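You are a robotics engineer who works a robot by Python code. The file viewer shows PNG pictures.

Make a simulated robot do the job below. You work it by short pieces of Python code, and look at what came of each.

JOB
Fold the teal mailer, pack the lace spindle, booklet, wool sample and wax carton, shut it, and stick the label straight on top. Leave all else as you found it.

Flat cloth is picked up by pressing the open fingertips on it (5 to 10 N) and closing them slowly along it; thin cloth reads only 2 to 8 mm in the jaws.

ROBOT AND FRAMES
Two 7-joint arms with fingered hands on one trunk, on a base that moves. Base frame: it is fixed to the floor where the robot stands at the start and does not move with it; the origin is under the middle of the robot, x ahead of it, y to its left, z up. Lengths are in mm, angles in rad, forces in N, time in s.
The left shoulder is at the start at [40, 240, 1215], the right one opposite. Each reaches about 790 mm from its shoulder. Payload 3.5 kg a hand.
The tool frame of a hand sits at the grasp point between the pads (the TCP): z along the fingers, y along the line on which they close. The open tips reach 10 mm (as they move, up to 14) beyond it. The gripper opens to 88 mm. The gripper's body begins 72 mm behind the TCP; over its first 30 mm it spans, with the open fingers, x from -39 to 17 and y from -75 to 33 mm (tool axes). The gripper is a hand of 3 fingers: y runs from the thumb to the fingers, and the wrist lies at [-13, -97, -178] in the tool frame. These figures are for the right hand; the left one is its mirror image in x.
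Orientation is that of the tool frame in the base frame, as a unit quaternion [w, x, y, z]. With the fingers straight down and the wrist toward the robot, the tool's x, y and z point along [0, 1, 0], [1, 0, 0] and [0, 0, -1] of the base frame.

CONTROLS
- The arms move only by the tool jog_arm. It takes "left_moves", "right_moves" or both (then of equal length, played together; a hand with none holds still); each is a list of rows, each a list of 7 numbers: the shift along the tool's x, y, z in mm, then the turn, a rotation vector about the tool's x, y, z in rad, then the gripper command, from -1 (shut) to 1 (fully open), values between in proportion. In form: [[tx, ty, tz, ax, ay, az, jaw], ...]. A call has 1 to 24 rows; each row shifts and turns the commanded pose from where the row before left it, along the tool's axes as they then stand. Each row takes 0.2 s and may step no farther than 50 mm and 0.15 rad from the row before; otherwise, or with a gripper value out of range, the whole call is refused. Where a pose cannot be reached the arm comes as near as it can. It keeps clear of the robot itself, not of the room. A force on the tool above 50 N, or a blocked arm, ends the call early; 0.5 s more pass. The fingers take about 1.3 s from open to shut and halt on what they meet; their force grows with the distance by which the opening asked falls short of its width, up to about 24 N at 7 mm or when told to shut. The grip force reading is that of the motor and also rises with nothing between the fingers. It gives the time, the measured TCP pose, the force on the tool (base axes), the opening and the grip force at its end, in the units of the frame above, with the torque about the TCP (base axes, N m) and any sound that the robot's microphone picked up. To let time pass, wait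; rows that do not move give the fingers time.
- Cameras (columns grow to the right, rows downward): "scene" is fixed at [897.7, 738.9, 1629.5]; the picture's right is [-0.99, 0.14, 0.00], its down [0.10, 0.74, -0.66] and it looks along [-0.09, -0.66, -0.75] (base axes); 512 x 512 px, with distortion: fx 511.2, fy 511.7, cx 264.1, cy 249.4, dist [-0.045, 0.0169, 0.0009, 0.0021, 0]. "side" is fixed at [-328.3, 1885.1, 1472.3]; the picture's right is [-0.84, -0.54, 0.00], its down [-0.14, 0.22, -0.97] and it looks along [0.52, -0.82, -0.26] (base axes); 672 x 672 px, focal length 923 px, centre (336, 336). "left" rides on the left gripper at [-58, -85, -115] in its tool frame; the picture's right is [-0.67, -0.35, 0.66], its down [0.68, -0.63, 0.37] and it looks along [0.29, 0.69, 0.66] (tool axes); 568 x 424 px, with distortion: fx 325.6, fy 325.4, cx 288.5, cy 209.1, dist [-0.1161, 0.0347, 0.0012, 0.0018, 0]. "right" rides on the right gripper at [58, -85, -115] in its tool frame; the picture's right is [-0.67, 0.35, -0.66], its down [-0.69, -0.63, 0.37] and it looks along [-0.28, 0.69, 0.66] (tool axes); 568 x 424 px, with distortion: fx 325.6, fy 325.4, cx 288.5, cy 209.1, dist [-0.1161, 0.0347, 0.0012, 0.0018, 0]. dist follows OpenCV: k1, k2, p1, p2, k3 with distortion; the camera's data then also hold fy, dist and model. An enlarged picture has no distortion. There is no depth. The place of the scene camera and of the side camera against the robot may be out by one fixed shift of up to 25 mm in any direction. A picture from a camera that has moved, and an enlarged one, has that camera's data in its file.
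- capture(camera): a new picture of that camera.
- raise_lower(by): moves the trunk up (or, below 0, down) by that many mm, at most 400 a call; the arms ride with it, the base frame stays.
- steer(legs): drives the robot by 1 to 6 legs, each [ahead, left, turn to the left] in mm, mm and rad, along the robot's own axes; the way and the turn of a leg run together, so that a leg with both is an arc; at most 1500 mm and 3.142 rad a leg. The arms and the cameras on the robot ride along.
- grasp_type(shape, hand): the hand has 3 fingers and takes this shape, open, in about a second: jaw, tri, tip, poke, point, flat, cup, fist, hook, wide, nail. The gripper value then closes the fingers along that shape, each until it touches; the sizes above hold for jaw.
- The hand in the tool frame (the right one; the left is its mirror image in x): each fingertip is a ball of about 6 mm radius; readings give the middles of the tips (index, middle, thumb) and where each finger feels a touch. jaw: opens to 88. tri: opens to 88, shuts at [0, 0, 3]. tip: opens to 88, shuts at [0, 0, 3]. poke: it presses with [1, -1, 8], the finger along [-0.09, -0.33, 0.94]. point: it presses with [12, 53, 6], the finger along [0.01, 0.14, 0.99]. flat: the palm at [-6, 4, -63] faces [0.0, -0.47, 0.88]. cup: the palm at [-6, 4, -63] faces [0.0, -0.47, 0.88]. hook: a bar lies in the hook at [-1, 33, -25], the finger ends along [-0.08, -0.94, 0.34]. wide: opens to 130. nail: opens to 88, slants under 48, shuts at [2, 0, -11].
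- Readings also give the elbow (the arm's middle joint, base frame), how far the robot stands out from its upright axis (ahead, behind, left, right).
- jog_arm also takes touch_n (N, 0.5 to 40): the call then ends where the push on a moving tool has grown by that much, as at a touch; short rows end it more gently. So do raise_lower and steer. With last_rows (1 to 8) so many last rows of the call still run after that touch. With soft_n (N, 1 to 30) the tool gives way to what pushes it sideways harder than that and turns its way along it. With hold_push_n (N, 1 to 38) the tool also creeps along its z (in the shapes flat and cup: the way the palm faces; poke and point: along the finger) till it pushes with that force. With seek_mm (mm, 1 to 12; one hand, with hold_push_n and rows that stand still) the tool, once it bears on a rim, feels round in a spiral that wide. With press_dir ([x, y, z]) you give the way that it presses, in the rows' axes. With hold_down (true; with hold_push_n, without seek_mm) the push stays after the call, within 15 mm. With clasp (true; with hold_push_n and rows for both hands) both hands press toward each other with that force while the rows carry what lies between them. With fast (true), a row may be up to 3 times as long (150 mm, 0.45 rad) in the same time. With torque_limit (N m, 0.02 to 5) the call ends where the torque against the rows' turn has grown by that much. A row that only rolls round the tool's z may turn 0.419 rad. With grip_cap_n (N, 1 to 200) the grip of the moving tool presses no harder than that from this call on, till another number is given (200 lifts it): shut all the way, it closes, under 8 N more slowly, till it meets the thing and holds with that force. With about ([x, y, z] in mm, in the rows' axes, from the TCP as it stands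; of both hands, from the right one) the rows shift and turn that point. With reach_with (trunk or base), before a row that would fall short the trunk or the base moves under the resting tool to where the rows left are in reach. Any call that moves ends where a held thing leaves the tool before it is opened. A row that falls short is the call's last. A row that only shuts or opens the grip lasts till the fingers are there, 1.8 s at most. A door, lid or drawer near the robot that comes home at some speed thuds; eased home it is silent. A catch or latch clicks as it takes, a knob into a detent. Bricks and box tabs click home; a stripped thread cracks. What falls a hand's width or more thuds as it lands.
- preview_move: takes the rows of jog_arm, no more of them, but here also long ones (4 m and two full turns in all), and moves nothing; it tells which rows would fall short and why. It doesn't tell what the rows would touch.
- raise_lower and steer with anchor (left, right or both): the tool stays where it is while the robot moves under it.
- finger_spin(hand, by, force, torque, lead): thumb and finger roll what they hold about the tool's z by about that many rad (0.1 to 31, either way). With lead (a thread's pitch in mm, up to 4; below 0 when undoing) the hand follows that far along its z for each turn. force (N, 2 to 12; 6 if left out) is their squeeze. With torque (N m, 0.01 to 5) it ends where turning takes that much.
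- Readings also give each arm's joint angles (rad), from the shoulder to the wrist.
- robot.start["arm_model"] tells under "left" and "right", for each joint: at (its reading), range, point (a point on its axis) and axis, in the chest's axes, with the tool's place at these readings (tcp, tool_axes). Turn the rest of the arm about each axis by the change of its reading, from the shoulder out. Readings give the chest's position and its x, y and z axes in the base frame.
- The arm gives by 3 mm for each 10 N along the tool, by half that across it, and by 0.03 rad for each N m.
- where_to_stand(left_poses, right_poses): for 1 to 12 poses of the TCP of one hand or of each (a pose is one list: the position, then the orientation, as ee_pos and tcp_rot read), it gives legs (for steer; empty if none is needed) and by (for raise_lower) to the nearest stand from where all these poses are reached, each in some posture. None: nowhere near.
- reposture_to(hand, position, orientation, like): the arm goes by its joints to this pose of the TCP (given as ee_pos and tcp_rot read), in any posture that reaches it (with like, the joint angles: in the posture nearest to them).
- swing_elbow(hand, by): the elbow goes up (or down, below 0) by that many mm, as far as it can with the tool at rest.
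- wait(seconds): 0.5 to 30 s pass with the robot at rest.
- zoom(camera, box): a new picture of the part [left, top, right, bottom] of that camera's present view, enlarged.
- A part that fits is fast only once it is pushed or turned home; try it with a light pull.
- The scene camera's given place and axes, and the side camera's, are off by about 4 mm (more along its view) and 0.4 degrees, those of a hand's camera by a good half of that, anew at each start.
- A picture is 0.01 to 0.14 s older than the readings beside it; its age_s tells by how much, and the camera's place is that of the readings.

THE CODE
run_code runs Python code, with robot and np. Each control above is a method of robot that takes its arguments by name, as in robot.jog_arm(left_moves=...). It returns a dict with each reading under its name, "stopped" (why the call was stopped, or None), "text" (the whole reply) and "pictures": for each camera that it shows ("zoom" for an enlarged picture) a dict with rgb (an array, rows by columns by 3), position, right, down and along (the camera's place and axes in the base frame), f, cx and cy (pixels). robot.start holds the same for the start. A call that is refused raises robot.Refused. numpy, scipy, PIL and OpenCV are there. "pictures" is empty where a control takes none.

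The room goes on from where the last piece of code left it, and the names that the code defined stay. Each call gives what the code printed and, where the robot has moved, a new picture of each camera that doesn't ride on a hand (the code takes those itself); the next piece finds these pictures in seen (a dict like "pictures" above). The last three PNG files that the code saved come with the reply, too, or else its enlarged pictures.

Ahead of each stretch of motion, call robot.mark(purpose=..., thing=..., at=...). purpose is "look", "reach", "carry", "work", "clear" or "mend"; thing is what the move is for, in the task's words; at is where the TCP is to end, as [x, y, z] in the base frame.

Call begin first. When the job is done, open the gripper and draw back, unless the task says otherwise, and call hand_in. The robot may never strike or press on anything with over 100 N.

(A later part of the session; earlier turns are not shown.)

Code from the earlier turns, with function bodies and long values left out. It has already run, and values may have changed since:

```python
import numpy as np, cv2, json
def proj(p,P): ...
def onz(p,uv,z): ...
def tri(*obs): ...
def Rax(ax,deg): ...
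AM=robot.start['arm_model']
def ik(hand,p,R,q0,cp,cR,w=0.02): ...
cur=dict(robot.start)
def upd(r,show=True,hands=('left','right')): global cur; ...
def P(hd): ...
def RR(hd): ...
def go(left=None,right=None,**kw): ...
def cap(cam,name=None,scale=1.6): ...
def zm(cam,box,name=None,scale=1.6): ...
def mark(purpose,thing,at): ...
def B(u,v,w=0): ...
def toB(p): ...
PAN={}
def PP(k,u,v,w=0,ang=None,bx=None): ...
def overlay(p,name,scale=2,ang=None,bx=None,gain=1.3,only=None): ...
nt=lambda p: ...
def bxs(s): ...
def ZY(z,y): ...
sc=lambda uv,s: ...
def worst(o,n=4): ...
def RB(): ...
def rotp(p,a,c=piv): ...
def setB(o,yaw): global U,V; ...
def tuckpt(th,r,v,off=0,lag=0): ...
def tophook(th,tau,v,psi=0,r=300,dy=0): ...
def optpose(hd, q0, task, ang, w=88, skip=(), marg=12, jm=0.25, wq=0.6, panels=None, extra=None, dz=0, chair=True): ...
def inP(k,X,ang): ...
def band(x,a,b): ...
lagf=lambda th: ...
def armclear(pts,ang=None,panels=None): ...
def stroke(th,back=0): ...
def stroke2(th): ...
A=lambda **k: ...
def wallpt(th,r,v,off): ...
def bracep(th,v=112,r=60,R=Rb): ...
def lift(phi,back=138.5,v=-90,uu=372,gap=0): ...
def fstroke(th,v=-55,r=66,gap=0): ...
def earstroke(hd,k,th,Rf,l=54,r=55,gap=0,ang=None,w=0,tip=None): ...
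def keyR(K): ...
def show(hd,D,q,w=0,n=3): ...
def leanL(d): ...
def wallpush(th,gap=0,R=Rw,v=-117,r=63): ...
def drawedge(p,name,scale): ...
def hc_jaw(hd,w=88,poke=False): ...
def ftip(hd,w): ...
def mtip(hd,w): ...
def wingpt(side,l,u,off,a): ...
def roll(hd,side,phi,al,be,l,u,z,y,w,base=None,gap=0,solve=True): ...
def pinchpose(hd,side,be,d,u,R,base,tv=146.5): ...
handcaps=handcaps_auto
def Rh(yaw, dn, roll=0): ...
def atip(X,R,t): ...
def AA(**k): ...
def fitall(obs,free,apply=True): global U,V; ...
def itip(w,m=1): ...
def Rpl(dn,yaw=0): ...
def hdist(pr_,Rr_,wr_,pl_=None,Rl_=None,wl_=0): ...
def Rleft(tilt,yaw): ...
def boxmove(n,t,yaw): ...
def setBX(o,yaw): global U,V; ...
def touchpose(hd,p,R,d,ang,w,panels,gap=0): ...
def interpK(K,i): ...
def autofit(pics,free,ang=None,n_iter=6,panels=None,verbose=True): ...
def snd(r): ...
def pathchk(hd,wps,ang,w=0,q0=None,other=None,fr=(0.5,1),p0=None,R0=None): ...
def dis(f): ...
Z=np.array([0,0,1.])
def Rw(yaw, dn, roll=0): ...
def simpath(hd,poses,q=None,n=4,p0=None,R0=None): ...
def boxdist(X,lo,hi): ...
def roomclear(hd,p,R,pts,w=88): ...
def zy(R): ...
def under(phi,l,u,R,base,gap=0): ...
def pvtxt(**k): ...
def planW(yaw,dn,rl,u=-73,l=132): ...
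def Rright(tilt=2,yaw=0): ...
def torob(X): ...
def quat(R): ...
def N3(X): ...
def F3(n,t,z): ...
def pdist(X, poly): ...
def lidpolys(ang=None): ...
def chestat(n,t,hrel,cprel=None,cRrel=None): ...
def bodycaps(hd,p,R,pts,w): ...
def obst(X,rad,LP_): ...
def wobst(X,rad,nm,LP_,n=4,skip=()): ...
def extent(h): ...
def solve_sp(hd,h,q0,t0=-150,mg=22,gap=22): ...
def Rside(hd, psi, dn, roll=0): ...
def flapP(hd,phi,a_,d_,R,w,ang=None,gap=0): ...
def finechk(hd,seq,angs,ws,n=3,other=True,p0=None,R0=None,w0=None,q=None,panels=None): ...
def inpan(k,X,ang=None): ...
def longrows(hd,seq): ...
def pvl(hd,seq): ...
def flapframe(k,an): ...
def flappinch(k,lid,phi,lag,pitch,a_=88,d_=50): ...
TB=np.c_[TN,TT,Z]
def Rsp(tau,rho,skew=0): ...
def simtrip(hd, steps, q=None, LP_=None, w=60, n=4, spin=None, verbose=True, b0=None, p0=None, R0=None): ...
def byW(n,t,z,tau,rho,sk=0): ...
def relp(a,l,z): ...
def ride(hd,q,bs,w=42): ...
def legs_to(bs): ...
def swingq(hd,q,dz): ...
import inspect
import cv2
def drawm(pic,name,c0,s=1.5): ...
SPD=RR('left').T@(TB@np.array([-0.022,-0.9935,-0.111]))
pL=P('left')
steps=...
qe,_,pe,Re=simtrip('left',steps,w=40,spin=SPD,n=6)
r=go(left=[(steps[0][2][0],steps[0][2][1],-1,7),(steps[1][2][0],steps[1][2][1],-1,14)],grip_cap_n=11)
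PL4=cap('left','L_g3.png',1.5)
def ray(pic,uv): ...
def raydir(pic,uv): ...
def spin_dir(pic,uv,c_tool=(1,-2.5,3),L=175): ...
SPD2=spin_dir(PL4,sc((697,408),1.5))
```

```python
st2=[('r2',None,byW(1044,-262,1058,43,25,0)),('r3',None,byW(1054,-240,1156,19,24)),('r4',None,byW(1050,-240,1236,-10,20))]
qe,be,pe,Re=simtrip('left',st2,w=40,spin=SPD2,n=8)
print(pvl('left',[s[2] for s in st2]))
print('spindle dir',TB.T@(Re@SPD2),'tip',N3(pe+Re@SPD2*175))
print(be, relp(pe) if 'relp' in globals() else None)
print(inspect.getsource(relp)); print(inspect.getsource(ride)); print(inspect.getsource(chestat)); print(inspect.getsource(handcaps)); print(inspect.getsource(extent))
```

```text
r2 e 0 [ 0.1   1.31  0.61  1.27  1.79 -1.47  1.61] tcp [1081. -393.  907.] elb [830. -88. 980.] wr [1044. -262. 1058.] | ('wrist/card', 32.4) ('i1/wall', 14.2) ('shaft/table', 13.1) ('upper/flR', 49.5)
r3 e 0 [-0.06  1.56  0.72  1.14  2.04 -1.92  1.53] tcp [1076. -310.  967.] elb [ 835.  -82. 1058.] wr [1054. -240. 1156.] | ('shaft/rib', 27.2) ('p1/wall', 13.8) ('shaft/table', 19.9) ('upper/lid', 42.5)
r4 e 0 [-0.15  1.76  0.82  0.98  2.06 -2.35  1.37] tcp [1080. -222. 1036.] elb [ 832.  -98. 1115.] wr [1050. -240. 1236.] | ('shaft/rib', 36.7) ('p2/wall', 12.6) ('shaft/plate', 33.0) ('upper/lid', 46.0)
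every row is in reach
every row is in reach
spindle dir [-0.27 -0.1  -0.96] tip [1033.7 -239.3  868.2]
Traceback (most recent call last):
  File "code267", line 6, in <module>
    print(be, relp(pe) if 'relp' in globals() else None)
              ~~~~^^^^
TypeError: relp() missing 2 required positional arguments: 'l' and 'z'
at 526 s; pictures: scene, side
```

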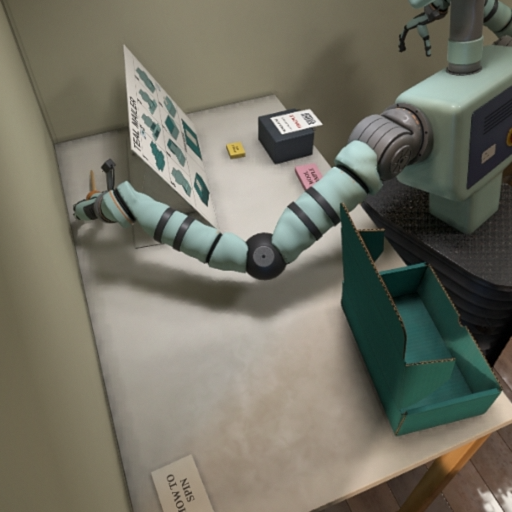

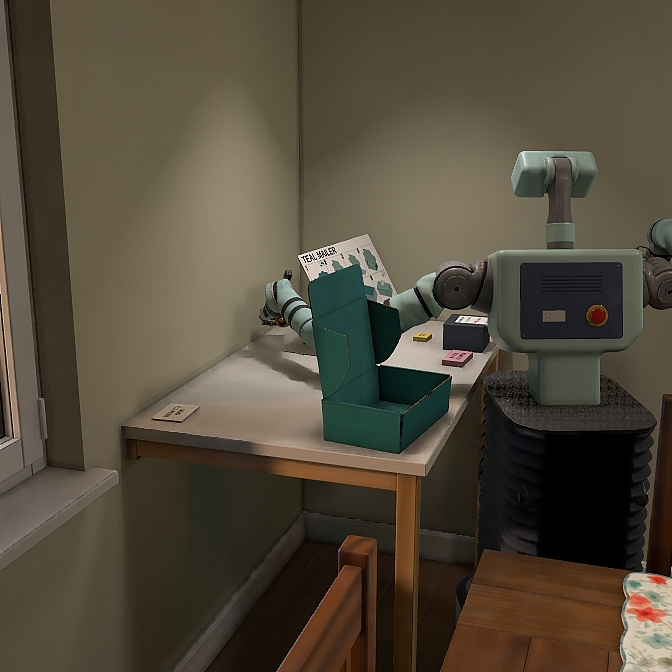

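```python
def lidpolys(ang=None):
    out=[]
    for k in ('lid','tuck','flL','flR','back','front','sL','sR','iL','iR'):
        pl=PAN[k][3]
        if k=='front': pl=[(-81.5,-134.5),(-81.5,134.5),(-164,134.5),(-164,-134.5)]
        if k in('iL','iR'): pl=[pl[0],pl[1],pl[2],pl[-1]]
        out.append((k,np.array([PP(k,u,v,-1.5,ang=ang) for u,v in pl])))
    return out
print([(k,toB(p).round()) for k,p in lidpolys() if k in('flL','iL','tuck')])
def Rpl(tau,yaw=0,rho=0):
    R=ZY(np.array([0,0,-1.]),np.array([1.,0,0]))
    R=Rax(np.array([1.,0,0]),-tau)@R
    R=Rax(np.array([0,1.,0]),rho)@R
    return RB()@Rax(Z,yaw)@R
for tau in (10,20,30): print(tau, RB().T@(Rpl(tau)@SPD2), RB().T@(Rpl(tau,0,5)@SPD2))
print(AM['left']['range'])
def chk(hd,p,R,q,b,w=42,LP_=None):
    cp,cR=chestat(*b); q,e1,e2,pts=ik(hd,p,R,q,cp,cR); X,rad,nm=bodycaps(hd,p,R,pts,w)
    best={}
    for k,v in obst(X,rad,LP_ or lidpolys()).items():
        if k in('table','plate'): continue
        for i,x_ in enumerate(v): best[(nm[i],k)]=min(best.get((nm[i],k),1e9),x_)
    return q,e1,pts,worst(best,3)
for b in [(87,26,-3),(40,60,-25),(0,60,-35),(30,0,-30),(60,-40,-30)]:
    for tau in (15,):
        q,e,pts,wv=chk('left',B(-42,72,24),Rpl(tau),qe,b)
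        print(b,tau,round(e),q.round(2),'elb',N3(pts[3]).round(),wv)
```

```text
[('tuck', array([[ 115., -122.,  239.],
       [ 115.,  122.,  239.],
       [ 125.,  122.,  296.],
       [ 127.,  117.,  309.],
       [ 128.,  104.,  315.],
       [ 128., -104.,  315.],
       [ 127., -117.,  309.],
       [ 125., -122.,  296.]])), ('flL', array([[ 88., 127.,  85.],
       [ 75., 127.,  89.],
       [ 62., 128.,  97.],
       [ 49., 128., 112.],
       [ 37., 128., 134.],
       [ 27., 128., 165.],
       [ 37., 128., 220.],
       [114., 127., 232.]])), ('iL', array([[-79., 131.,  82.],
       [ 79., 131.,  82.],
       [ 76., 131.,   2.],
       [-75., 131.,   2.]]))]
10 [ 0.08 -0.43 -0.9 ] [-0.   -0.43 -0.9 ]
20 [ 0.08 -0.58 -0.81] [ 0.01 -0.58 -0.81]
30 [ 0.08 -0.71 -0.7 ] [ 0.02 -0.71 -0.7 ]
[[-1.15192, 2.96706], [-0.40143, 2.56563], [-2.56563, 2.56563], [0.03491, 2.51327], [-2.86234, 2.86234], [-2.86234, 2.86234], [-3.00197, 3.00197]]
(87, 26, -3) 15 0 [ 0.57  0.69 -0.1   2.23  1.35 -1.93  1.33] elb [326. 428. 832.] [('t1/front', -1.1), ('t2/front', 2.9), ('t3/front', 5.6)]
(40, 60, -25) 15 0 [ 0.1   0.94  0.32  2.32  1.37 -1.73  1.37] elb [330. 464. 872.] [('t1/front', -1.1), ('t2/front', 2.9), ('t3/front', 5.6)]
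(0, 60, -35) 15 0 [-0.09  0.86  0.62  2.25  1.42 -1.7   1.23] elb [303. 434. 868.] [('t1/front', -1.1), ('t2/front', 2.9), ('t3/front', 5.6)]
(30, 0, -30) 15 0 [-0.12  0.79  0.69  2.26  1.51 -1.74  1.08] elb [283. 394. 856.] [('t1/front', -1.1), ('t2/front', 2.9), ('t3/front', 5.6)]
(60, -40, -30) 15 0 [-0.17  0.64  0.87  2.3   1.62 -1.85  0.96] elb [274. 343. 837.] [('t1/front', -1.1), ('t2/front', 2.9), ('t3/front', 5.6)]
at 526 s; pictures: none, as the robot has not moved
```

```python
Lsp=175.
tipB=np.array([-62,-96,3.5]); whB=np.array([-20,73,22.])
dh=(tipB-whB)[:2]; dh/=np.linalg.norm(dh); print(dh, np.degrees(np.arctan2(dh[0],-dh[1])), np.linalg.norm(tipB-whB))
Rp=Rpl(15,-16,4); sd=RB().T@(Rp@SPD2); print(sd, np.degrees(np.arctan2(sd[0],-sd[1])))
th0=np.degrees(np.arccos(-sd[2]))
def arcp(th): 
    a=np.radians(th); return B(*(tipB+Lsp*np.r_[-dh*np.sin(a),np.cos(a)]))-Rp@np.array([1,-2.5,3.])
print(th0,toB(arcp(th0)),toB(arcp(84)))
for b1,b2 in [((30,-170,-70),(50,-110,-35)),((30,-160,-65),(40,-60,-32))]:
    r5=(F3(860,-215,1085),Rsp(-2,8,25))
    tr=st2+[('r5',None,r5),('b1',b1,None),('b2',b2,None),('pre',None,(arcp(th0)+np.array([0,0,105.]),Rp)),('touch',None,(arcp(th0),Rp))]
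    q_,b_,p_,R_=simtrip('left',tr,w=40,spin=SPD2,n=6)
    q_,b_,p_,R_=simtrip('left',[('a%d'%t,None,(arcp(t),Rp)) for t in (45,60,72,84)],q=q_,b0=b_,p0=p_,R0=R_,w=52,n=2)
    print()
```

```text
[-0.24 -0.97] -13.956444383711753 175.1206726802978
[-0.12 -0.49 -0.86] -14.08992765238913
30.632421743939084 [-37.94 -10.4  157.05] [-17.47  71.97  24.77]
r2 e 0 [ 0.1   1.31  0.61  1.27  1.79 -1.47  1.61] tcp [1081. -393.  907.] elb [830. -88. 980.] wr [1044. -262. 1058.] | ('wrist/card', 32.4) ('i1/wall', 14.3) ('shaft/table', 13.3) ('upper/flR', 49.5)
r3 e 0 [-0.06  1.56  0.72  1.14  2.04 -1.92  1.53] tcp [1076. -310.  967.] elb [ 835.  -82. 1058.] wr [1054. -240. 1156.] | ('shaft/rib', 27.2) ('p1/wall', 13.9) ('shaft/table', 20.2) ('upper/lid', 42.6)
r4 e 0 [-0.15  1.76  0.82  0.98  2.06 -2.35  1.37] tcp [1080. -222. 1036.] elb [ 832.  -98. 1115.] wr [1050. -240. 1236.] | ('shaft/rib', 41.5) ('p2/wall', 12.6) ('shaft/plate', 33.8) ('upper/tuck', 46.3)
r5 e 0 [-0.81  1.33  1.85  2.11  2.71 -2.67  1.96] tcp [ 860. -215. 1085.] elb [ 774.   32. 1082.] wr [ 798. -179. 1275.] | ('shaft/card', 66.3) ('p2/wall', 51.3) ('shaft/table', 78.9) ('upper/tuck', -48.3)
b1 e 0 [-0.81  1.33  1.85  2.11  2.71 -2.67  1.96] tcp [ 601. -213. 1085.] elb [ 514.   34. 1082.] wr [ 539. -178. 1275.] | ('shaft/card', 117.2) ('m1/wall', 282.9) ('shaft/table', 118.6) ('elbow/tuck', -53.9)
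b2 e 0 [-0.81  1.33  1.85  2.11  2.71 -2.67  1.96] tcp [ 542.  182. 1085.] elb [ 330.  335. 1082.] wr [ 471.  176. 1275.] | ('shaft/card', 305.9) ('m1/wall', 493.6) ('shaft/table', 118.6) ('shaft/front', 33.7)
pre e 0 [-0.15  1.3   1.38  1.97  2.68 -2.48  1.46] tcp [ 584.  118. 1066.] elb [ 402.  302. 1002.] wr [ 529.  205. 1240.] | ('shaft/card', 457.9) ('m1/wall', 514.4) ('shaft/table', 116.6) ('shaft/front', 33.8)
touch e 0 [-0.02  0.96  1.2   2.15  2.47 -2.52  1.36] tcp [584. 118. 960.] elb [379. 274. 900.] wr [ 529.  205. 1135.] | ('shaft/card', 442.8) ('m1/wall', 514.4) ('shaft/table', 12.4) ('shaft/front', 19.3)
a45 e 0 [ 0.01  0.87  1.22  2.06  2.44 -2.6   1.24] tcp [596. 150. 934.] elb [373. 262. 877.] wr [ 542.  237. 1108.] | ('i2/card', 487.7) ('m1/wall', 499.4) ('m3/table', 119.7) ('t3/front', 49.6)
a60 e 0 [ 0.07  0.77  1.24  1.98  2.38 -2.68  1.12] tcp [606. 176. 897.] elb [370. 241. 851.] wr [ 552.  263. 1072.] | ('i2/card', 499.0) ('m1/wall', 489.2) ('m3/table', 83.4) ('t3/front', 29.4)
a72 e 0 [ 0.13  0.68  1.26  1.93  2.32 -2.75  1.03] tcp [612. 190. 864.] elb [370. 218. 830.] wr [ 557.  277. 1039.] | ('i2/card', 506.3) ('m1/wall', 483.8) ('m3/table', 50.0) ('p2/flL', 24.0)
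a84 e 0 [ 0.21  0.58  1.29  1.89  2.24 -2.83  0.94] tcp [615. 197. 828.] elb [372. 188. 809.] wr [ 560.  284. 1003.] | ('i2/card', 509.5) ('m1/wall', 481.0) ('m3/table', 14.2) ('p2/sL', 22.3)

r2 e 0 [ 0.1   1.31  0.61  1.27  1.79 -1.47  1.61] tcp [1081. -393.  907.] elb [830. -88. 980.] wr [1044. -262. 1058.] | ('wrist/card', 32.4) ('i1/wall', 14.3) ('shaft/table', 13.3) ('upper/flR', 49.5)
r3 e 0 [-0.06  1.56  0.72  1.14  2.04 -1.92  1.53] tcp [1076. -310.  967.] elb [ 835.  -82. 1058.] wr [1054. -240. 1156.] | ('shaft/rib', 27.2) ('p1/wall', 13.9) ('shaft/table', 20.2) ('upper/lid', 42.6)
r4 e 0 [-0.15  1.76  0.82  0.98  2.06 -2.35  1.37] tcp [1080. -222. 1036.] elb [ 832.  -98. 1115.] wr [1050. -240. 1236.] | ('shaft/rib', 41.5) ('p2/wall', 12.6) ('shaft/plate', 33.8) ('upper/tuck', 46.3)
r5 e 0 [-0.81  1.33  1.85  2.11  2.71 -2.67  1.96] tcp [ 860. -215. 1085.] elb [ 774.   32. 1082.] wr [ 798. -179. 1275.] | ('shaft/card', 66.3) ('p2/wall', 51.3) ('shaft/table', 78.9) ('upper/tuck', -48.3)
b1 e 0 [-0.81  1.33  1.85  2.11  2.71 -2.67  1.96] tcp [ 602. -154. 1085.] elb [ 495.   85. 1082.] wr [ 538. -123. 1275.] | ('shaft/card', 121.7) ('m1/wall', 282.2) ('shaft/table', 118.6) ('elbow/tuck', -49.8)
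b2 e 0 [-0.81  1.33  1.85  2.11  2.71 -2.67  1.96] tcp [ 516.  257. 1085.] elb [ 296.  399. 1082.] wr [ 446.  247. 1275.] | ('shaft/card', 336.3) ('m1/wall', 498.3) ('shaft/table', 118.6) ('shaft/front', 33.5)
pre e 0 [-0.09  1.45  1.15  2.01  2.47 -2.14  1.36] tcp [ 584.  118. 1066.] elb [ 398.  358. 1036.] wr [ 529.  205. 1240.] | ('shaft/card', 457.9) ('m1/wall', 514.4) ('shaft/table', 116.7) ('shaft/front', 31.7)
touch e 0 [-0.04  1.14  0.96  2.19  2.2  -2.08  1.25] tcp [584. 118. 960.] elb [373. 351. 944.] wr [ 529.  205. 1135.] | ('shaft/card', 442.8) ('m1/wall', 514.4) ('shaft/table', 12.4) ('shaft/front', 19.3)
a45 e 0 [-0.04  1.03  0.97  2.12  2.15 -2.12  1.11] tcp [596. 150. 934.] elb [359. 345. 915.] wr [ 542.  237. 1108.] | ('i2/card', 487.7) ('m1/wall', 499.4) ('m3/table', 119.7) ('t3/front', 49.6)
a60 e 0 [-0.02  0.91  0.97  2.05  2.08 -2.15  0.97] tcp [606. 176. 897.] elb [346. 331. 883.] wr [ 552.  263. 1072.] | ('i2/card', 499.0) ('m1/wall', 489.2) ('m3/table', 83.4) ('t3/front', 29.4)
a72 e 0 [ 0.01  0.81  0.96  2.01  2.   -2.17  0.85] tcp [612. 190. 864.] elb [338. 315. 858.] wr [ 557.  277. 1039.] | ('i2/card', 506.3) ('m1/wall', 483.8) ('m3/table', 50.0) ('p2/flL', 24.0)
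a84 e 0 [ 0.04  0.7   0.95  1.97  1.91 -2.17  0.74] tcp [615. 197. 828.] elb [329. 294. 833.] wr [ 560.  284. 1003.] | ('i2/card', 509.5) ('m1/wall', 481.0) ('m3/table', 14.2) ('p2/sL', 22.3)
at 526 s; pictures: none, as the robot has not moved
```

```python
st3=st2[:2]+[('r4',None,byW(1042,-236,1240,-5,20)),('r5',None,byW(1012,-232,1296,-10,14))]
for b1,b2 in [((-110,-160,-68),(-120,-10,-47)),((-80,-150,-68),(-90,30,-52))]:
    tr=st3+[('b1',b1,None),('b2',b2,None),('pre',None,(arcp(th0)+np.array([0,0,100.]),Rp)),('touch',None,(arcp(th0),Rp))]
    q_,b_,p_,R_=simtrip('left',tr,w=40,spin=SPD2,n=10)
    q_,b_,p_,R_=simtrip('left',[('a%d'%t,None,(arcp(t),Rp)) for t in (60,84)],q=q_,b0=b_,p0=p_,R0=R_,w=52,n=2)
    ride('right',np.array(cur['right_joint angles']),[b1,b2])
    print()
```

```text
r2 e 0 [ 0.1   1.31  0.61  1.27  1.79 -1.47  1.61] tcp [1081. -393.  907.] elb [830. -88. 980.] wr [1044. -262. 1058.] | ('wrist/card', 32.4) ('i1/wall', 14.1) ('shaft/table', 13.0) ('upper/flR', 49.5)
r3 e 0 [-0.06  1.56  0.72  1.14  2.04 -1.92  1.53] tcp [1076. -310.  967.] elb [ 835.  -82. 1058.] wr [1054. -240. 1156.] | ('shaft/rib', 27.2) ('p1/wall', 13.8) ('shaft/table', 19.8) ('upper/lid', 42.5)
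r4 e 0 [-0.18  1.73  0.91  1.04  2.1  -2.37  1.47] tcp [1072. -233. 1039.] elb [ 831.  -91. 1109.] wr [1042. -236. 1240.] | ('shaft/rib', 32.6) ('p1/wall', 14.8) ('shaft/plate', 33.5) ('upper/lid', 44.7)
r5 e 0 [-0.2   1.77  1.11  1.08  2.11 -2.65  1.58] tcp [1063. -214. 1100.] elb [ 828.  -94. 1124.] wr [1012. -232. 1296.] | ('cam/card', 98.2) ('p2/wall', 22.8) ('shaft/table', 82.0) ('upper/tuck', 47.4)
b1 e 0 [-0.2   1.77  1.11  1.08  2.11 -2.65  1.58] tcp [ 665. -175. 1100.] elb [ 426.  -63. 1124.] wr [ 614. -195. 1296.] | ('shaft/card', 93.8) ('m1/wall', 74.2) ('shaft/table', 131.9) ('elbow/tuck', 20.8)
b2 e 0 [-0.2   1.77  1.11  1.08  2.11 -2.65  1.58] tcp [ 609.  254. 1100.] elb [ 345.  272. 1124.] wr [ 569.  217. 1296.] | ('shaft/card', 282.8) ('m1/wall', 434.3) ('shaft/table', 131.9) ('shaft/flR', -1.2)
pre e 0 [ 0.15  1.42  1.03  1.51  2.23 -2.32  1.16] tcp [ 584.  118. 1060.] elb [ 352.  278. 1021.] wr [ 529.  205. 1235.] | ('shaft/card', 456.7) ('p1/wall', 492.5) ('shaft/table', 112.4) ('shaft/front', 39.0)
touch e 0 [ 0.18  1.12  1.    1.67  2.01 -2.28  1.05] tcp [584. 118. 960.] elb [334. 267. 933.] wr [ 529.  205. 1135.] | ('shaft/card', 442.8) ('m1/wall', 514.4) ('shaft/table', 12.4) ('shaft/front', 19.3)
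a60 e 0 [ 0.23  0.98  1.1   1.5   1.83 -2.27  0.73] tcp [606. 176. 897.] elb [324. 251. 897.] wr [ 552.  263. 1072.] | ('i2/card', 491.1) ('m1/wall', 489.2) ('m3/table', 83.4) ('t3/front', 29.4)
a84 e 0 [ 0.26  0.85  1.15  1.41  1.63 -2.16  0.47] tcp [615. 197. 828.] elb [313. 233. 866.] wr [ 560.  284. 1003.] | ('i2/card', 506.2) ('m1/wall', 481.0) ('m3/table', 14.2) ('p2/sL', 22.3)
right (-110, -160, -68) right wall 88 dispenser 366
right (-120, -10, -47) right wall 93 dispenser 545

r2 e 0 [ 0.1   1.31  0.61  1.27  1.79 -1.47  1.61] tcp [1081. -393.  907.] elb [830. -88. 980.] wr [1044. -262. 1058.] | ('wrist/card', 32.4) ('i1/wall', 14.1) ('shaft/table', 13.0) ('upper/flR', 49.5)
r3 e 0 [-0.06  1.56  0.72  1.14  2.04 -1.92  1.53] tcp [1076. -310.  967.] elb [ 835.  -82. 1058.] wr [1054. -240. 1156.] | ('shaft/rib', 27.2) ('p1/wall', 13.8) ('shaft/table', 19.8) ('upper/lid', 42.5)
r4 e 0 [-0.18  1.73  0.91  1.04  2.1  -2.37  1.47] tcp [1072. -233. 1039.] elb [ 831.  -91. 1109.] wr [1042. -236. 1240.] | ('shaft/rib', 32.6) ('p1/wall', 14.8) ('shaft/plate', 33.5) ('upper/lid', 44.7)
r5 e 0 [-0.2   1.77  1.11  1.08  2.11 -2.65  1.58] tcp [1063. -214. 1100.] elb [ 828.  -94. 1124.] wr [1012. -232. 1296.] | ('cam/card', 98.2) ('p2/wall', 22.8) ('shaft/table', 82.0) ('upper/tuck', 47.4)
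b1 e 0 [-0.2   1.77  1.11  1.08  2.11 -2.65  1.58] tcp [ 695. -165. 1100.] elb [ 456.  -53. 1124.] wr [ 644. -185. 1296.] | ('shaft/card', 97.4) ('m1/wall', 71.2) ('shaft/table', 131.9) ('elbow/tuck', 15.8)
b2 e 0 [-0.2   1.77  1.11  1.08  2.11 -2.65  1.58] tcp [ 659.  229. 1100.] elb [ 398.  271. 1124.] wr [ 616.  196. 1296.] | ('shaft/card', 265.9) ('m1/wall', 404.1) ('shaft/table', 131.9) ('i2/tuck', -3.8)
pre e 0 [ 0.03  1.34  1.22  1.7   2.35 -2.5   1.42] tcp [ 584.  118. 1060.] elb [ 389.  296. 1002.] wr [ 529.  205. 1235.] | ('shaft/card', 456.7) ('i1/wall', 447.5) ('shaft/table', 112.4) ('shaft/front', 39.0)
touch e 0 [ 0.13  1.02  1.14  1.86  2.13 -2.5   1.31] tcp [584. 118. 960.] elb [368. 273. 908.] wr [ 529.  205. 1135.] | ('shaft/card', 442.8) ('m1/wall', 514.4) ('shaft/table', 12.4) ('shaft/front', 19.3)
a60 e 0 [ 0.23  0.84  1.26  1.72  1.97 -2.59  1.01] tcp [606. 176. 897.] elb [355. 243. 864.] wr [ 552.  263. 1072.] | ('i2/card', 491.1) ('m1/wall', 489.2) ('m3/table', 83.4) ('t3/front', 29.4)
a84 e 0 [ 0.36  0.68  1.38  1.64  1.69 -2.56  0.68] tcp [615. 197. 828.] elb [347. 198. 830.] wr [ 560.  284. 1003.] | ('i2/card', 506.2) ('m1/wall', 481.0) ('m3/table', 14.2) ('p2/sL', 22.3)
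right (-80, -150, -68) right wall 88 dispenser 366
right (-90, 30, -52) right wall 103 dispenser 562
at 526 s; pictures: none, as the robot has not moved
```

```python
b1,b2=(-195,-192,-70),(-160,-25,-53)
tr=st3+[('b1',b1,None),('b2',b2,None),('pre',None,(arcp(th0)+np.array([0,0,90.]),Rp)),('touch',None,(arcp(th0),Rp))]
q_,b_,p_,R_=simtrip('left',tr,w=40,spin=SPD2,n=14)
q_,b_,p_,R_=simtrip('left',[('a%d'%t,None,(arcp(t),Rp)) for t in (60,84)],q=q_,b0=b_,p0=p_,R0=R_,w=52,n=2)
ride('right',np.array(cur['right_joint angles']),[b1,b2])
pvl('left',[s[2] for s in st3])
print(legs_to([b1,b2]))
```

```text
r2 e 0 [ 0.1   1.31  0.61  1.27  1.79 -1.47  1.61] tcp [1081. -393.  907.] elb [830. -88. 980.] wr [1044. -262. 1058.] | ('fore/card', 32.0) ('i1/wall', 14.0) ('shaft/table', 12.9) ('upper/flR', 49.5)
r3 e 0 [-0.06  1.56  0.72  1.14  2.04 -1.92  1.53] tcp [1076. -310.  967.] elb [ 835.  -82. 1058.] wr [1054. -240. 1156.] | ('shaft/rib', 27.2) ('p1/wall', 13.8) ('shaft/table', 19.6) ('upper/lid', 42.5)
r4 e 0 [-0.18  1.73  0.91  1.04  2.1  -2.37  1.47] tcp [1072. -233. 1039.] elb [ 831.  -91. 1109.] wr [1042. -236. 1240.] | ('shaft/rib', 30.6) ('p1/wall', 14.6) ('shaft/plate', 32.8) ('upper/lid', 44.3)
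r5 e 0 [-0.21  1.77  1.11  1.07  2.11 -2.65  1.58] tcp [1063. -214. 1100.] elb [ 828.  -94. 1124.] wr [1012. -232. 1296.] | ('cam/card', 97.0) ('p2/wall', 22.3) ('shaft/table', 80.4) ('upper/tuck', 47.4)
b1 e 0 [-0.21  1.77  1.11  1.07  2.11 -2.65  1.58] tcp [ 579. -234. 1100.] elb [ 344. -114. 1124.] wr [ 528. -252. 1296.] | ('shaft/card', 78.0) ('m1/wall', 69.0) ('shaft/table', 131.9) ('elbow/tuck', 30.3)
b2 e 0 [-0.21  1.77  1.11  1.07  2.11 -2.65  1.58] tcp [ 592.  161. 1100.] elb [ 332.  207. 1124.] wr [ 549.  128. 1296.] | ('shaft/card', 322.0) ('p1/wall', 503.2) ('shaft/table', 131.9) ('shaft/sR', 46.3)
pre e 0 [ 0.14  1.38  1.21  1.3   2.14 -2.47  1.04] tcp [ 584.  118. 1050.] elb [ 336.  218. 1013.] wr [ 529.  205. 1225.] | ('shaft/card', 454.3) ('i1/wall', 507.2) ('shaft/table', 102.4) ('shaft/front', 32.3)
touch e 0 [ 0.21  1.12  1.2   1.45  1.95 -2.43  0.92] tcp [584. 118. 960.] elb [322. 203. 936.] wr [ 529.  205. 1135.] | ('shaft/card', 442.8) ('m1/wall', 514.4) ('shaft/table', 12.4) ('shaft/front', 19.3)
a60 e 0 [ 0.27  1.05  1.32  1.23  1.69 -2.33  0.54] tcp [606. 176. 897.] elb [320. 192. 918.] wr [ 552.  263. 1072.] | ('i2/card', 491.1) ('m1/wall', 489.2) ('m3/table', 83.4) ('t3/front', 29.4)
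a84 e 0 [ 0.27  0.97  1.35  1.1   1.5  -2.13  0.24] tcp [615. 197. 828.] elb [311. 186. 898.] wr [ 560.  284. 1003.] | ('i2/card', 506.2) ('m1/wall', 481.0) ('m3/table', 14.2) ('p2/sL', 22.3)
right (-195, -192, -70) right wall 66 dispenser 366
right (-160, -25, -53) right wall 66 dispenser 641
every row is in reach
[[-145.06632934378365, -462.66901301896087, 0.0018329236471358312], [-130.5402092855318, 110.85027474615143, 0.296705972839036]]
at 526 s; pictures: scene, side
```

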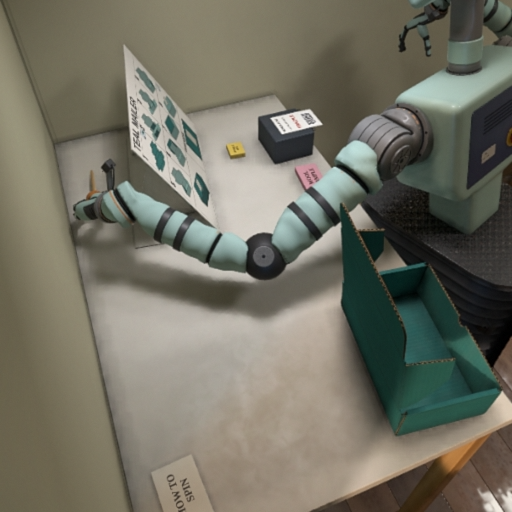

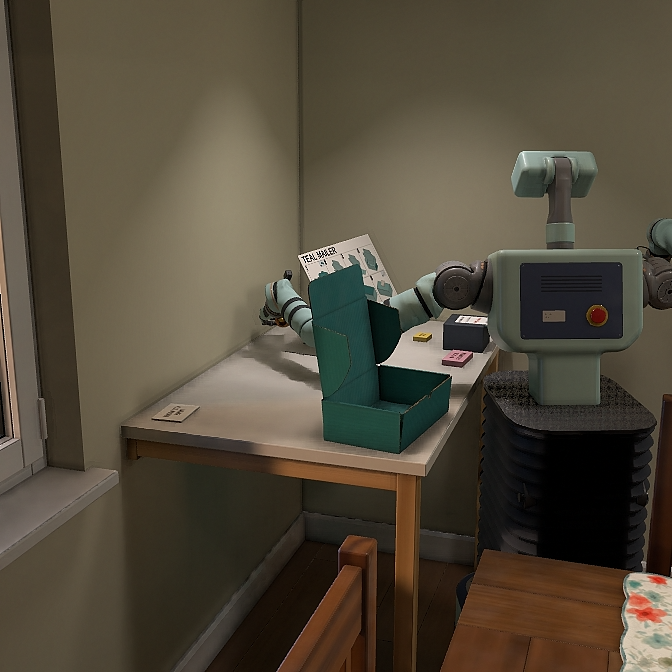

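```python
mark('carry','lace spindle',st3[-1][2][0])
r=go(left=[(s[2][0],s[2][1],-1,20) for s in st3])
print(N3(P('left')), cur['left_fingertips'], r.get('left_touch'), cur['left_joint angles'], N3(np.array(cur['left_elbow'])))
PL5=cap('left','L_g4.png',1.5)
```

```text
t 530.4 stopped: None
 left pos [1083.7, 63.7, 1102.1] F [0.8, 0.5, -0.4] T [0.04, -0.01, 0.0] w 34.6 g 10.3
 right pos [280.9, -605.9, 932.1] F [0.3, -0.7, 0.1] T [0.0, -0.01, 0.0] w 73.9 g 0.1
  left_touch: [[-3.9, 17.0, 3.0], [8.3, 20.0, 2.8], [1.4, -22.0, 2.6]]
  left joints allow a turn about the tool's z of: [1.047, -0.524]
  stops so far: 1, the hardest at 52 N
[1064.4 -213.4 1102.1] [[-5.7, 21.0, 2.8], [8.5, 21.8, 3.4], [0.4, -26.3, 2.1]] [[-3.9, 17.0, 3.0], [8.3, 20.0, 2.8], [1.4, -22.0, 2.6]] [-0.227, 1.768, 1.134, 1.063, 2.103, -2.637, 1.557] [ 828.2  -93.7 1127.6]
at 530 s; pictures: scene, side, L_g4.png
```

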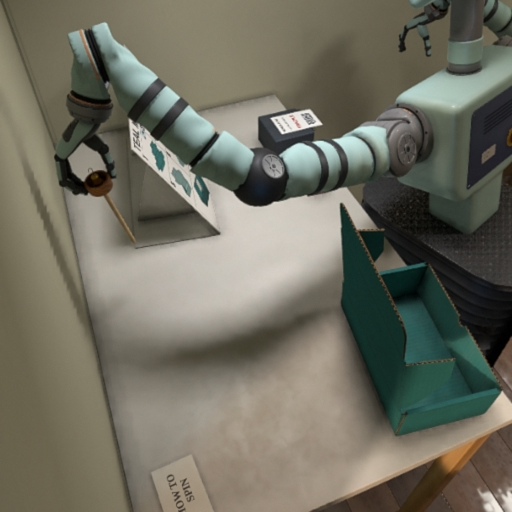

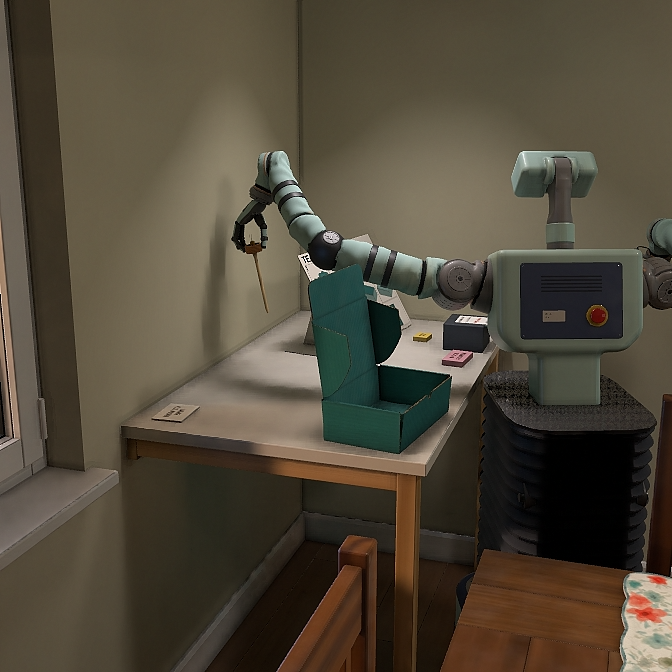

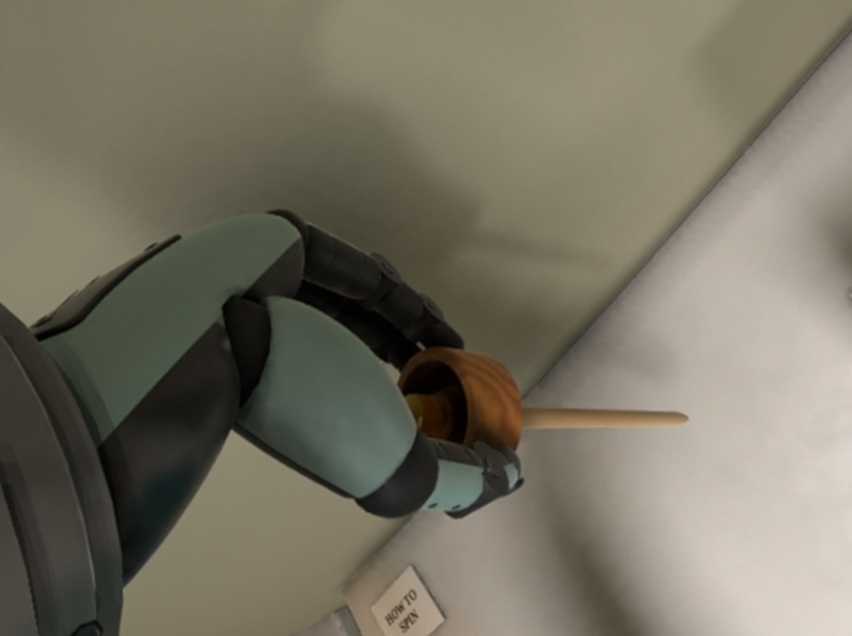

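```python
Sd=cap('side'); Sc=cap('scene')
z1=zm('side',[215,225,315,325],'z1.png',1.2); z2=zm('scene',[60,160,160,260],'z2.png',1.5)
print(spin_dir(PL5,sc((689,419),1.5)))
```

```text
[-0.23  0.08  0.97]
at 530 s; pictures: z1.png, z2.png
```

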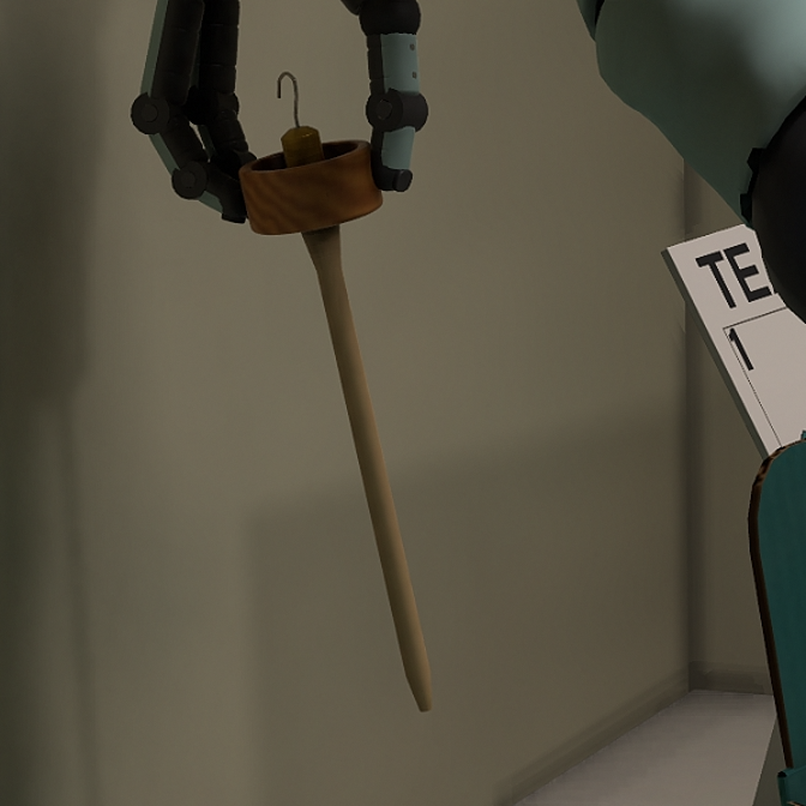

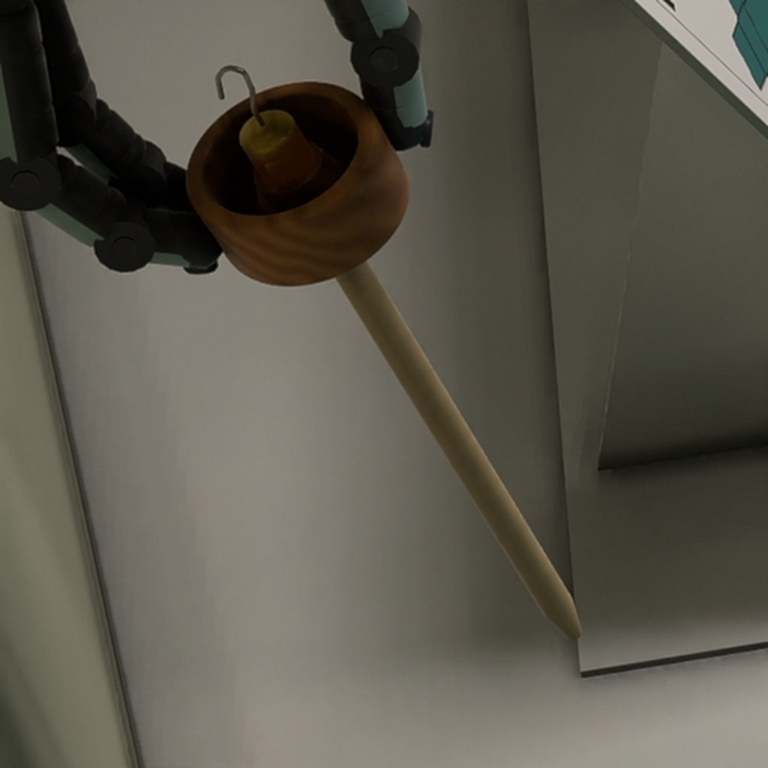

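```python
ray=raydir
print({k:(v if k!='rgb' else None) for k,v in Sc.items()})
for uv in [(100,100),(400,450)]:
    X=onz(Sc,uv,800.5); print(uv,proj(Sc,X))
pl_,Rl_=P('left'),RR('left')
tp,e=tri((z1,sc((425,711),1.2)),(z2,sc((578,639),1.5))); print('tip',Rl_.T@(tp-pl_),e)
wc,e=tri((z1,sc((311,187),1.2)),(z2,sc((298,183),1.5))); print('whorl',Rl_.T@(wc-pl_),e)
hk,e=tri((z1,sc((286,72),1.2)),(z2,sc((229,66),1.5))); print('hook',Rl_.T@(hk-pl_),e)
print(np.linalg.norm(tp-wc),np.linalg.norm(hk-wc),Rl_.T@(tp-wc)/np.linalg.norm(tp-wc))
```

```text
{'position': array([ 898.29,  724.11, 1644.73]), 'right': array([-0.99,  0.13,  0.  ]), 'down': array([ 0.1 ,  0.74, -0.66]), 'along': array([-0.09, -0.66, -0.75]), 'f': 511.2, 'cx': 264.1, 'cy': 249.4, 'fy': 511.7, 'dist': array([-0.04,  0.02,  0.  ,  0.  ,  0.  ]), 'model': 'radial', 'age_s': 0.104, 'rgb': None}
(100, 100) [[100.03 100.02]]
(400, 450) [[400.02 449.95]]
tip [-36.53  10.81 167.89] [0.3, 0.3]
whorl [1.59 0.33 2.8 ] [0.1, 0.1]
hook [ 10.96  -2.56 -32.53] [0.0, 0.0]
169.7595836316935 36.66348784510067 [-0.22  0.06  0.97]
at 530 s; pictures: none, as the robot has not moved
```

```python
SPD2=np.array([-38.1,10.5,165.1]); Lsp=np.linalg.norm(SPD2); SPD2/=Lsp
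mark('carry','lace spindle',F3(592,161,1100))
r=robot.steer(legs=legs_to([b1,b2])); upd(r)
x,y,h=cur['robot x, y, heading']; print(nt(np.array([x,y,0])),np.degrees(h)-14.7, N3(P('left')), toB(P('left')))
PL6=cap('left','L_g5.png',1.5)
```

```text
t 534.9 stopped: None
 left pos [532.9, 293.9, 1101.6] F [-0.6, -0.6, -0.1] T [0.04, 0.0, -0.01] w 34.6 g 11.6
 right pos [-45.9, -576.9, 931.7] F [0.1, -0.1, 0.0] T [0.02, 0.02, 0.02] w 73.9 g 0.2
  left_touch: [[-4.2, 16.8, 3.2], [7.8, 19.3, 3.1], [1.5, -21.5, 1.5]]
  stops so far: 1, the hardest at 52 N
[-167.1   -25.74] -53.37465117133057 [ 590.   149.1 1101.6] [-35.59  21.52 298.2 ]
at 535 s; pictures: scene, side, L_g5.png
```

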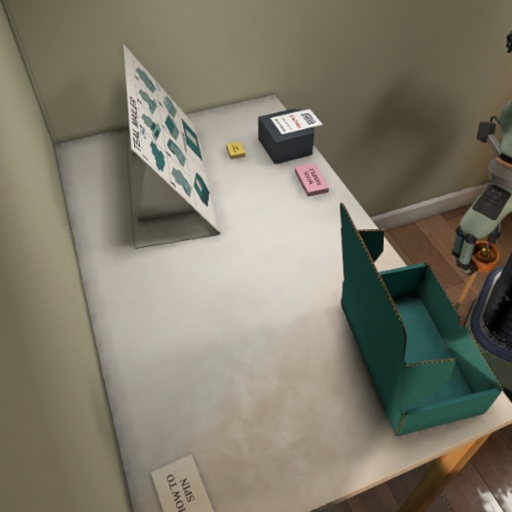

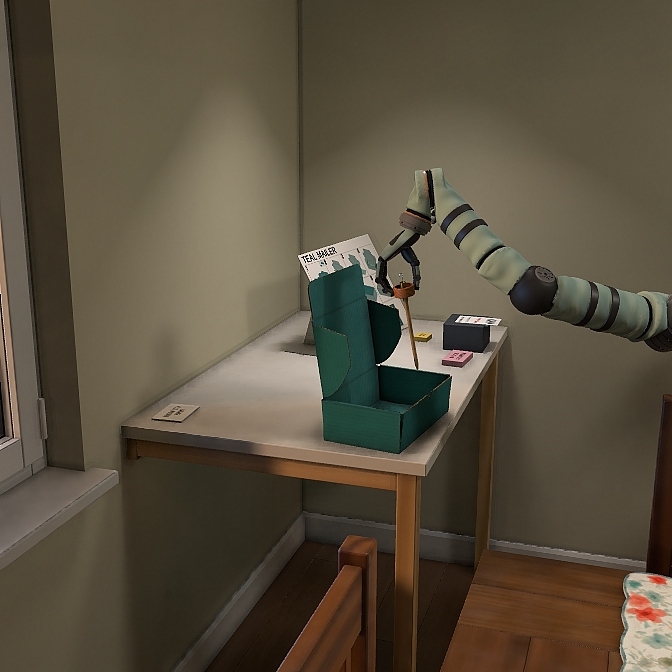

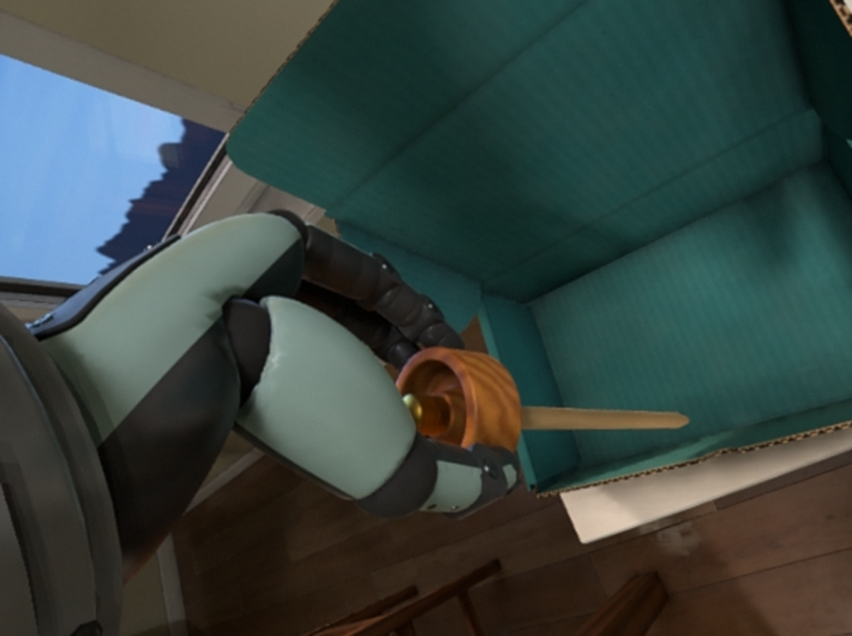

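```python
overlay(PL6,'ov1.png',1.5)
Sc=cap('scene'); zs=zm('scene',[322,195,512,440],None); overlay(zs,'ov2.png',1.6)
tipB=np.array([-60,-95,2.5]); dh=np.array([-0.24,-0.971]); dh/=np.linalg.norm(dh)
CW=np.array([1.2,-1.5,3.])
Rp=Rpl(17,-16,2); sd=RB().T@(Rp@SPD2); print(sd, np.degrees(np.arctan2(sd[0],-sd[1])), np.degrees(np.arctan2(dh[0],-dh[1])))
th0=np.degrees(np.arccos(-sd[2]))
def arcp(th): 
    a=np.radians(th); return B(*(tipB+Lsp*np.r_[-dh*np.sin(a),np.cos(a)]))-Rp@CW
the=np.degrees(np.arccos((21.8-tipB[2])/Lsp)); print(th0,the,toB(arcp(th0)),toB(arcp(the)))
ppre=arcp(th0)+RB()@np.array([10,8,85.])
tr=[('pre',None,(ppre,Rp)),('touch',None,(arcp(th0),Rp))]
q_,b_,p_,R_=simtrip('left',tr,w=40,spin=SPD2,n=10)
q_,b_,p_,R_=simtrip('left',[('a%d'%t,None,(arcp(t),Rp)) for t in (60,the)],q=q_,b0=b_,p0=p_,R0=R_,w=56,n=2)
pvl('left',[(ppre,Rp),(arcp(th0),Rp),(arcp(60),Rp),(arcp(the),Rp)])
```

```text
[-0.11 -0.49 -0.87] -12.371038828900078 -13.883418036308804
29.997617972240413 83.47209352561951 [-38.16 -13.31 152.69] [-18.06  68.03  24.97]
pre e 0 [ 0.14  1.38  1.22  1.22  2.06 -2.34  0.89] tcp [ 594.  122. 1041.] elb [ 329.  214. 1011.] wr [ 536.  217. 1211.] | ('shaft/card', 447.1) ('m1/wall', 504.5) ('shaft/table', 92.1) ('shaft/front', 39.3)
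touch e 0 [ 0.15  1.12  1.21  1.43  1.92 -2.29  0.83] tcp [583. 115. 956.] elb [310. 209. 936.] wr [ 525.  210. 1126.] | ('shaft/card', 439.5) ('m1/wall', 505.6) ('shaft/table', 7.1) ('shaft/front', 21.5)
a60 e 0 [ 0.2   1.06  1.31  1.19  1.71 -2.2   0.47] tcp [606. 173. 894.] elb [308. 201. 921.] wr [ 548.  268. 1064.] | ('i3/card', 487.7) ('m1/wall', 489.7) ('m3/table', 80.8) ('t3/front', 25.8)
a83 e 0 [ 0.21  0.99  1.33  1.06  1.55 -2.04  0.21] tcp [614. 193. 828.] elb [301. 194. 903.] wr [556. 288. 998.] | ('i2/card', 503.1) ('m1/wall', 481.8) ('m3/table', 15.2) ('wrist/sL', 20.2)
every row is in reach
at 535 s; pictures: scene, side, ov1.png, ov2.png
```

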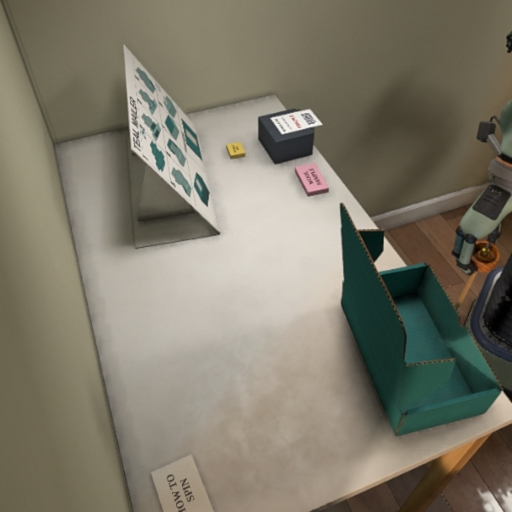

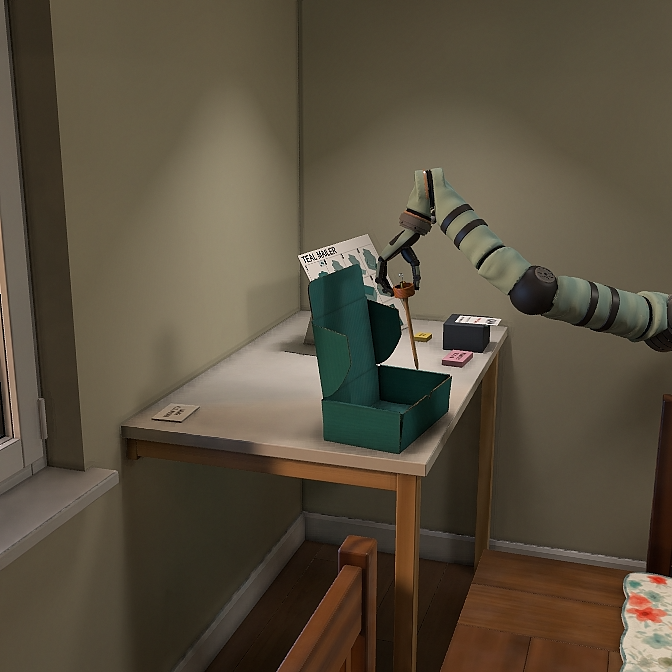

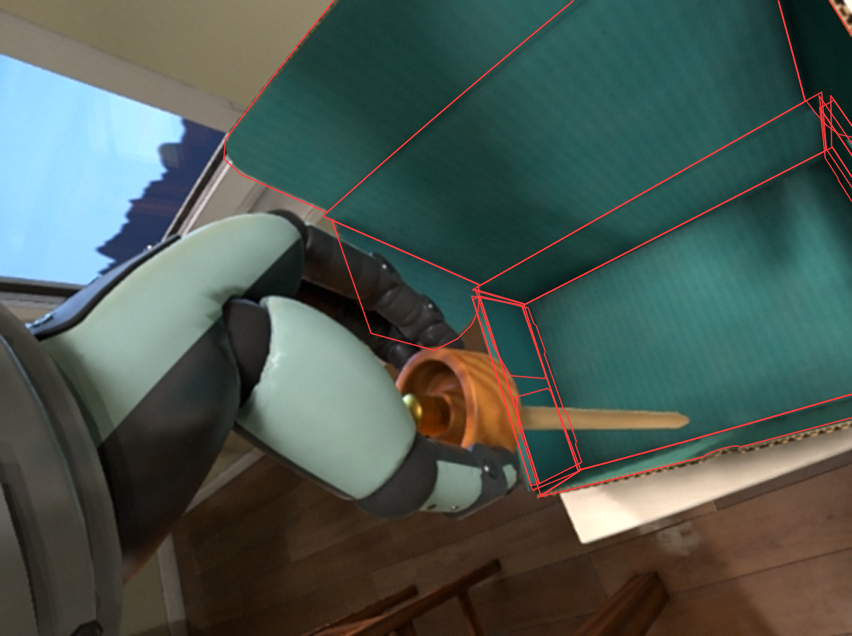

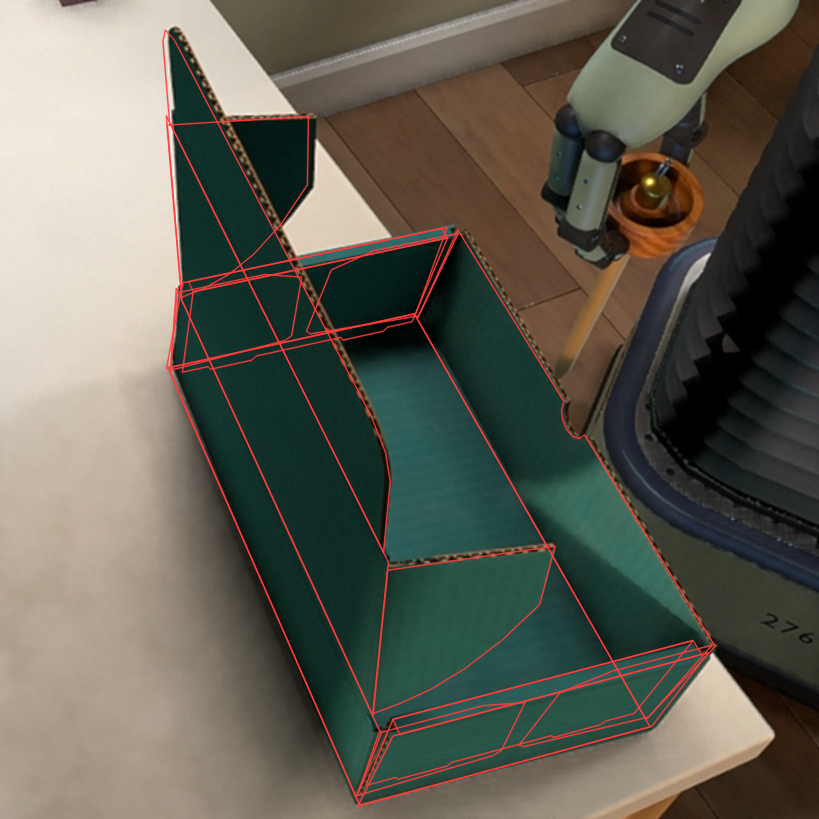

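```python
mark('carry','lace spindle',arcp(the))
r=go(left=[(ppre,Rp,-1,22),(arcp(th0)+np.array([0,0,18.]),Rp,-1,22),(arcp(th0)+np.array([0,0,0.]),Rp,-1,9)])
print(toB(P('left')), toB(P('left')+RR('left')@(CW+SPD2*Lsp)), cur['left_joint angles'], N3(np.array(cur['left_elbow'])))
PL7=cap('left','L_g6.png',1.5); overlay(PL7,'ov1.png',1.5)
```

```text
t 537.7 stopped: None
 left pos [534.8, 259.4, 954.7] F [-0.3, -0.6, -0.1] T [0.0, -0.01, -0.03] w 34.4 g 8.1
 right pos [-46.2, -576.8, 931.9] F [0.3, -0.8, -0.1] T [0.02, 0.0, -0.03] w 73.9 g 0.0
  left_touch: [[-2.7, 17.5, 4.4], [9.3, 18.2, 3.3], [1.2, -22.9, 1.8]]
  left joints allow a turn about the tool's z of: [1.047, -2.269]
  stops so far: 1, the hardest at 52 N
[-38.02 -12.95 151.3 ] [-57.68 -94.63   0.83] [0.148, 1.107, 1.246, 1.436, 1.93, -2.327, 0.841] [308.2 202.4 931.6]
at 538 s; pictures: scene, side, L_g6.png, ov1.png
```

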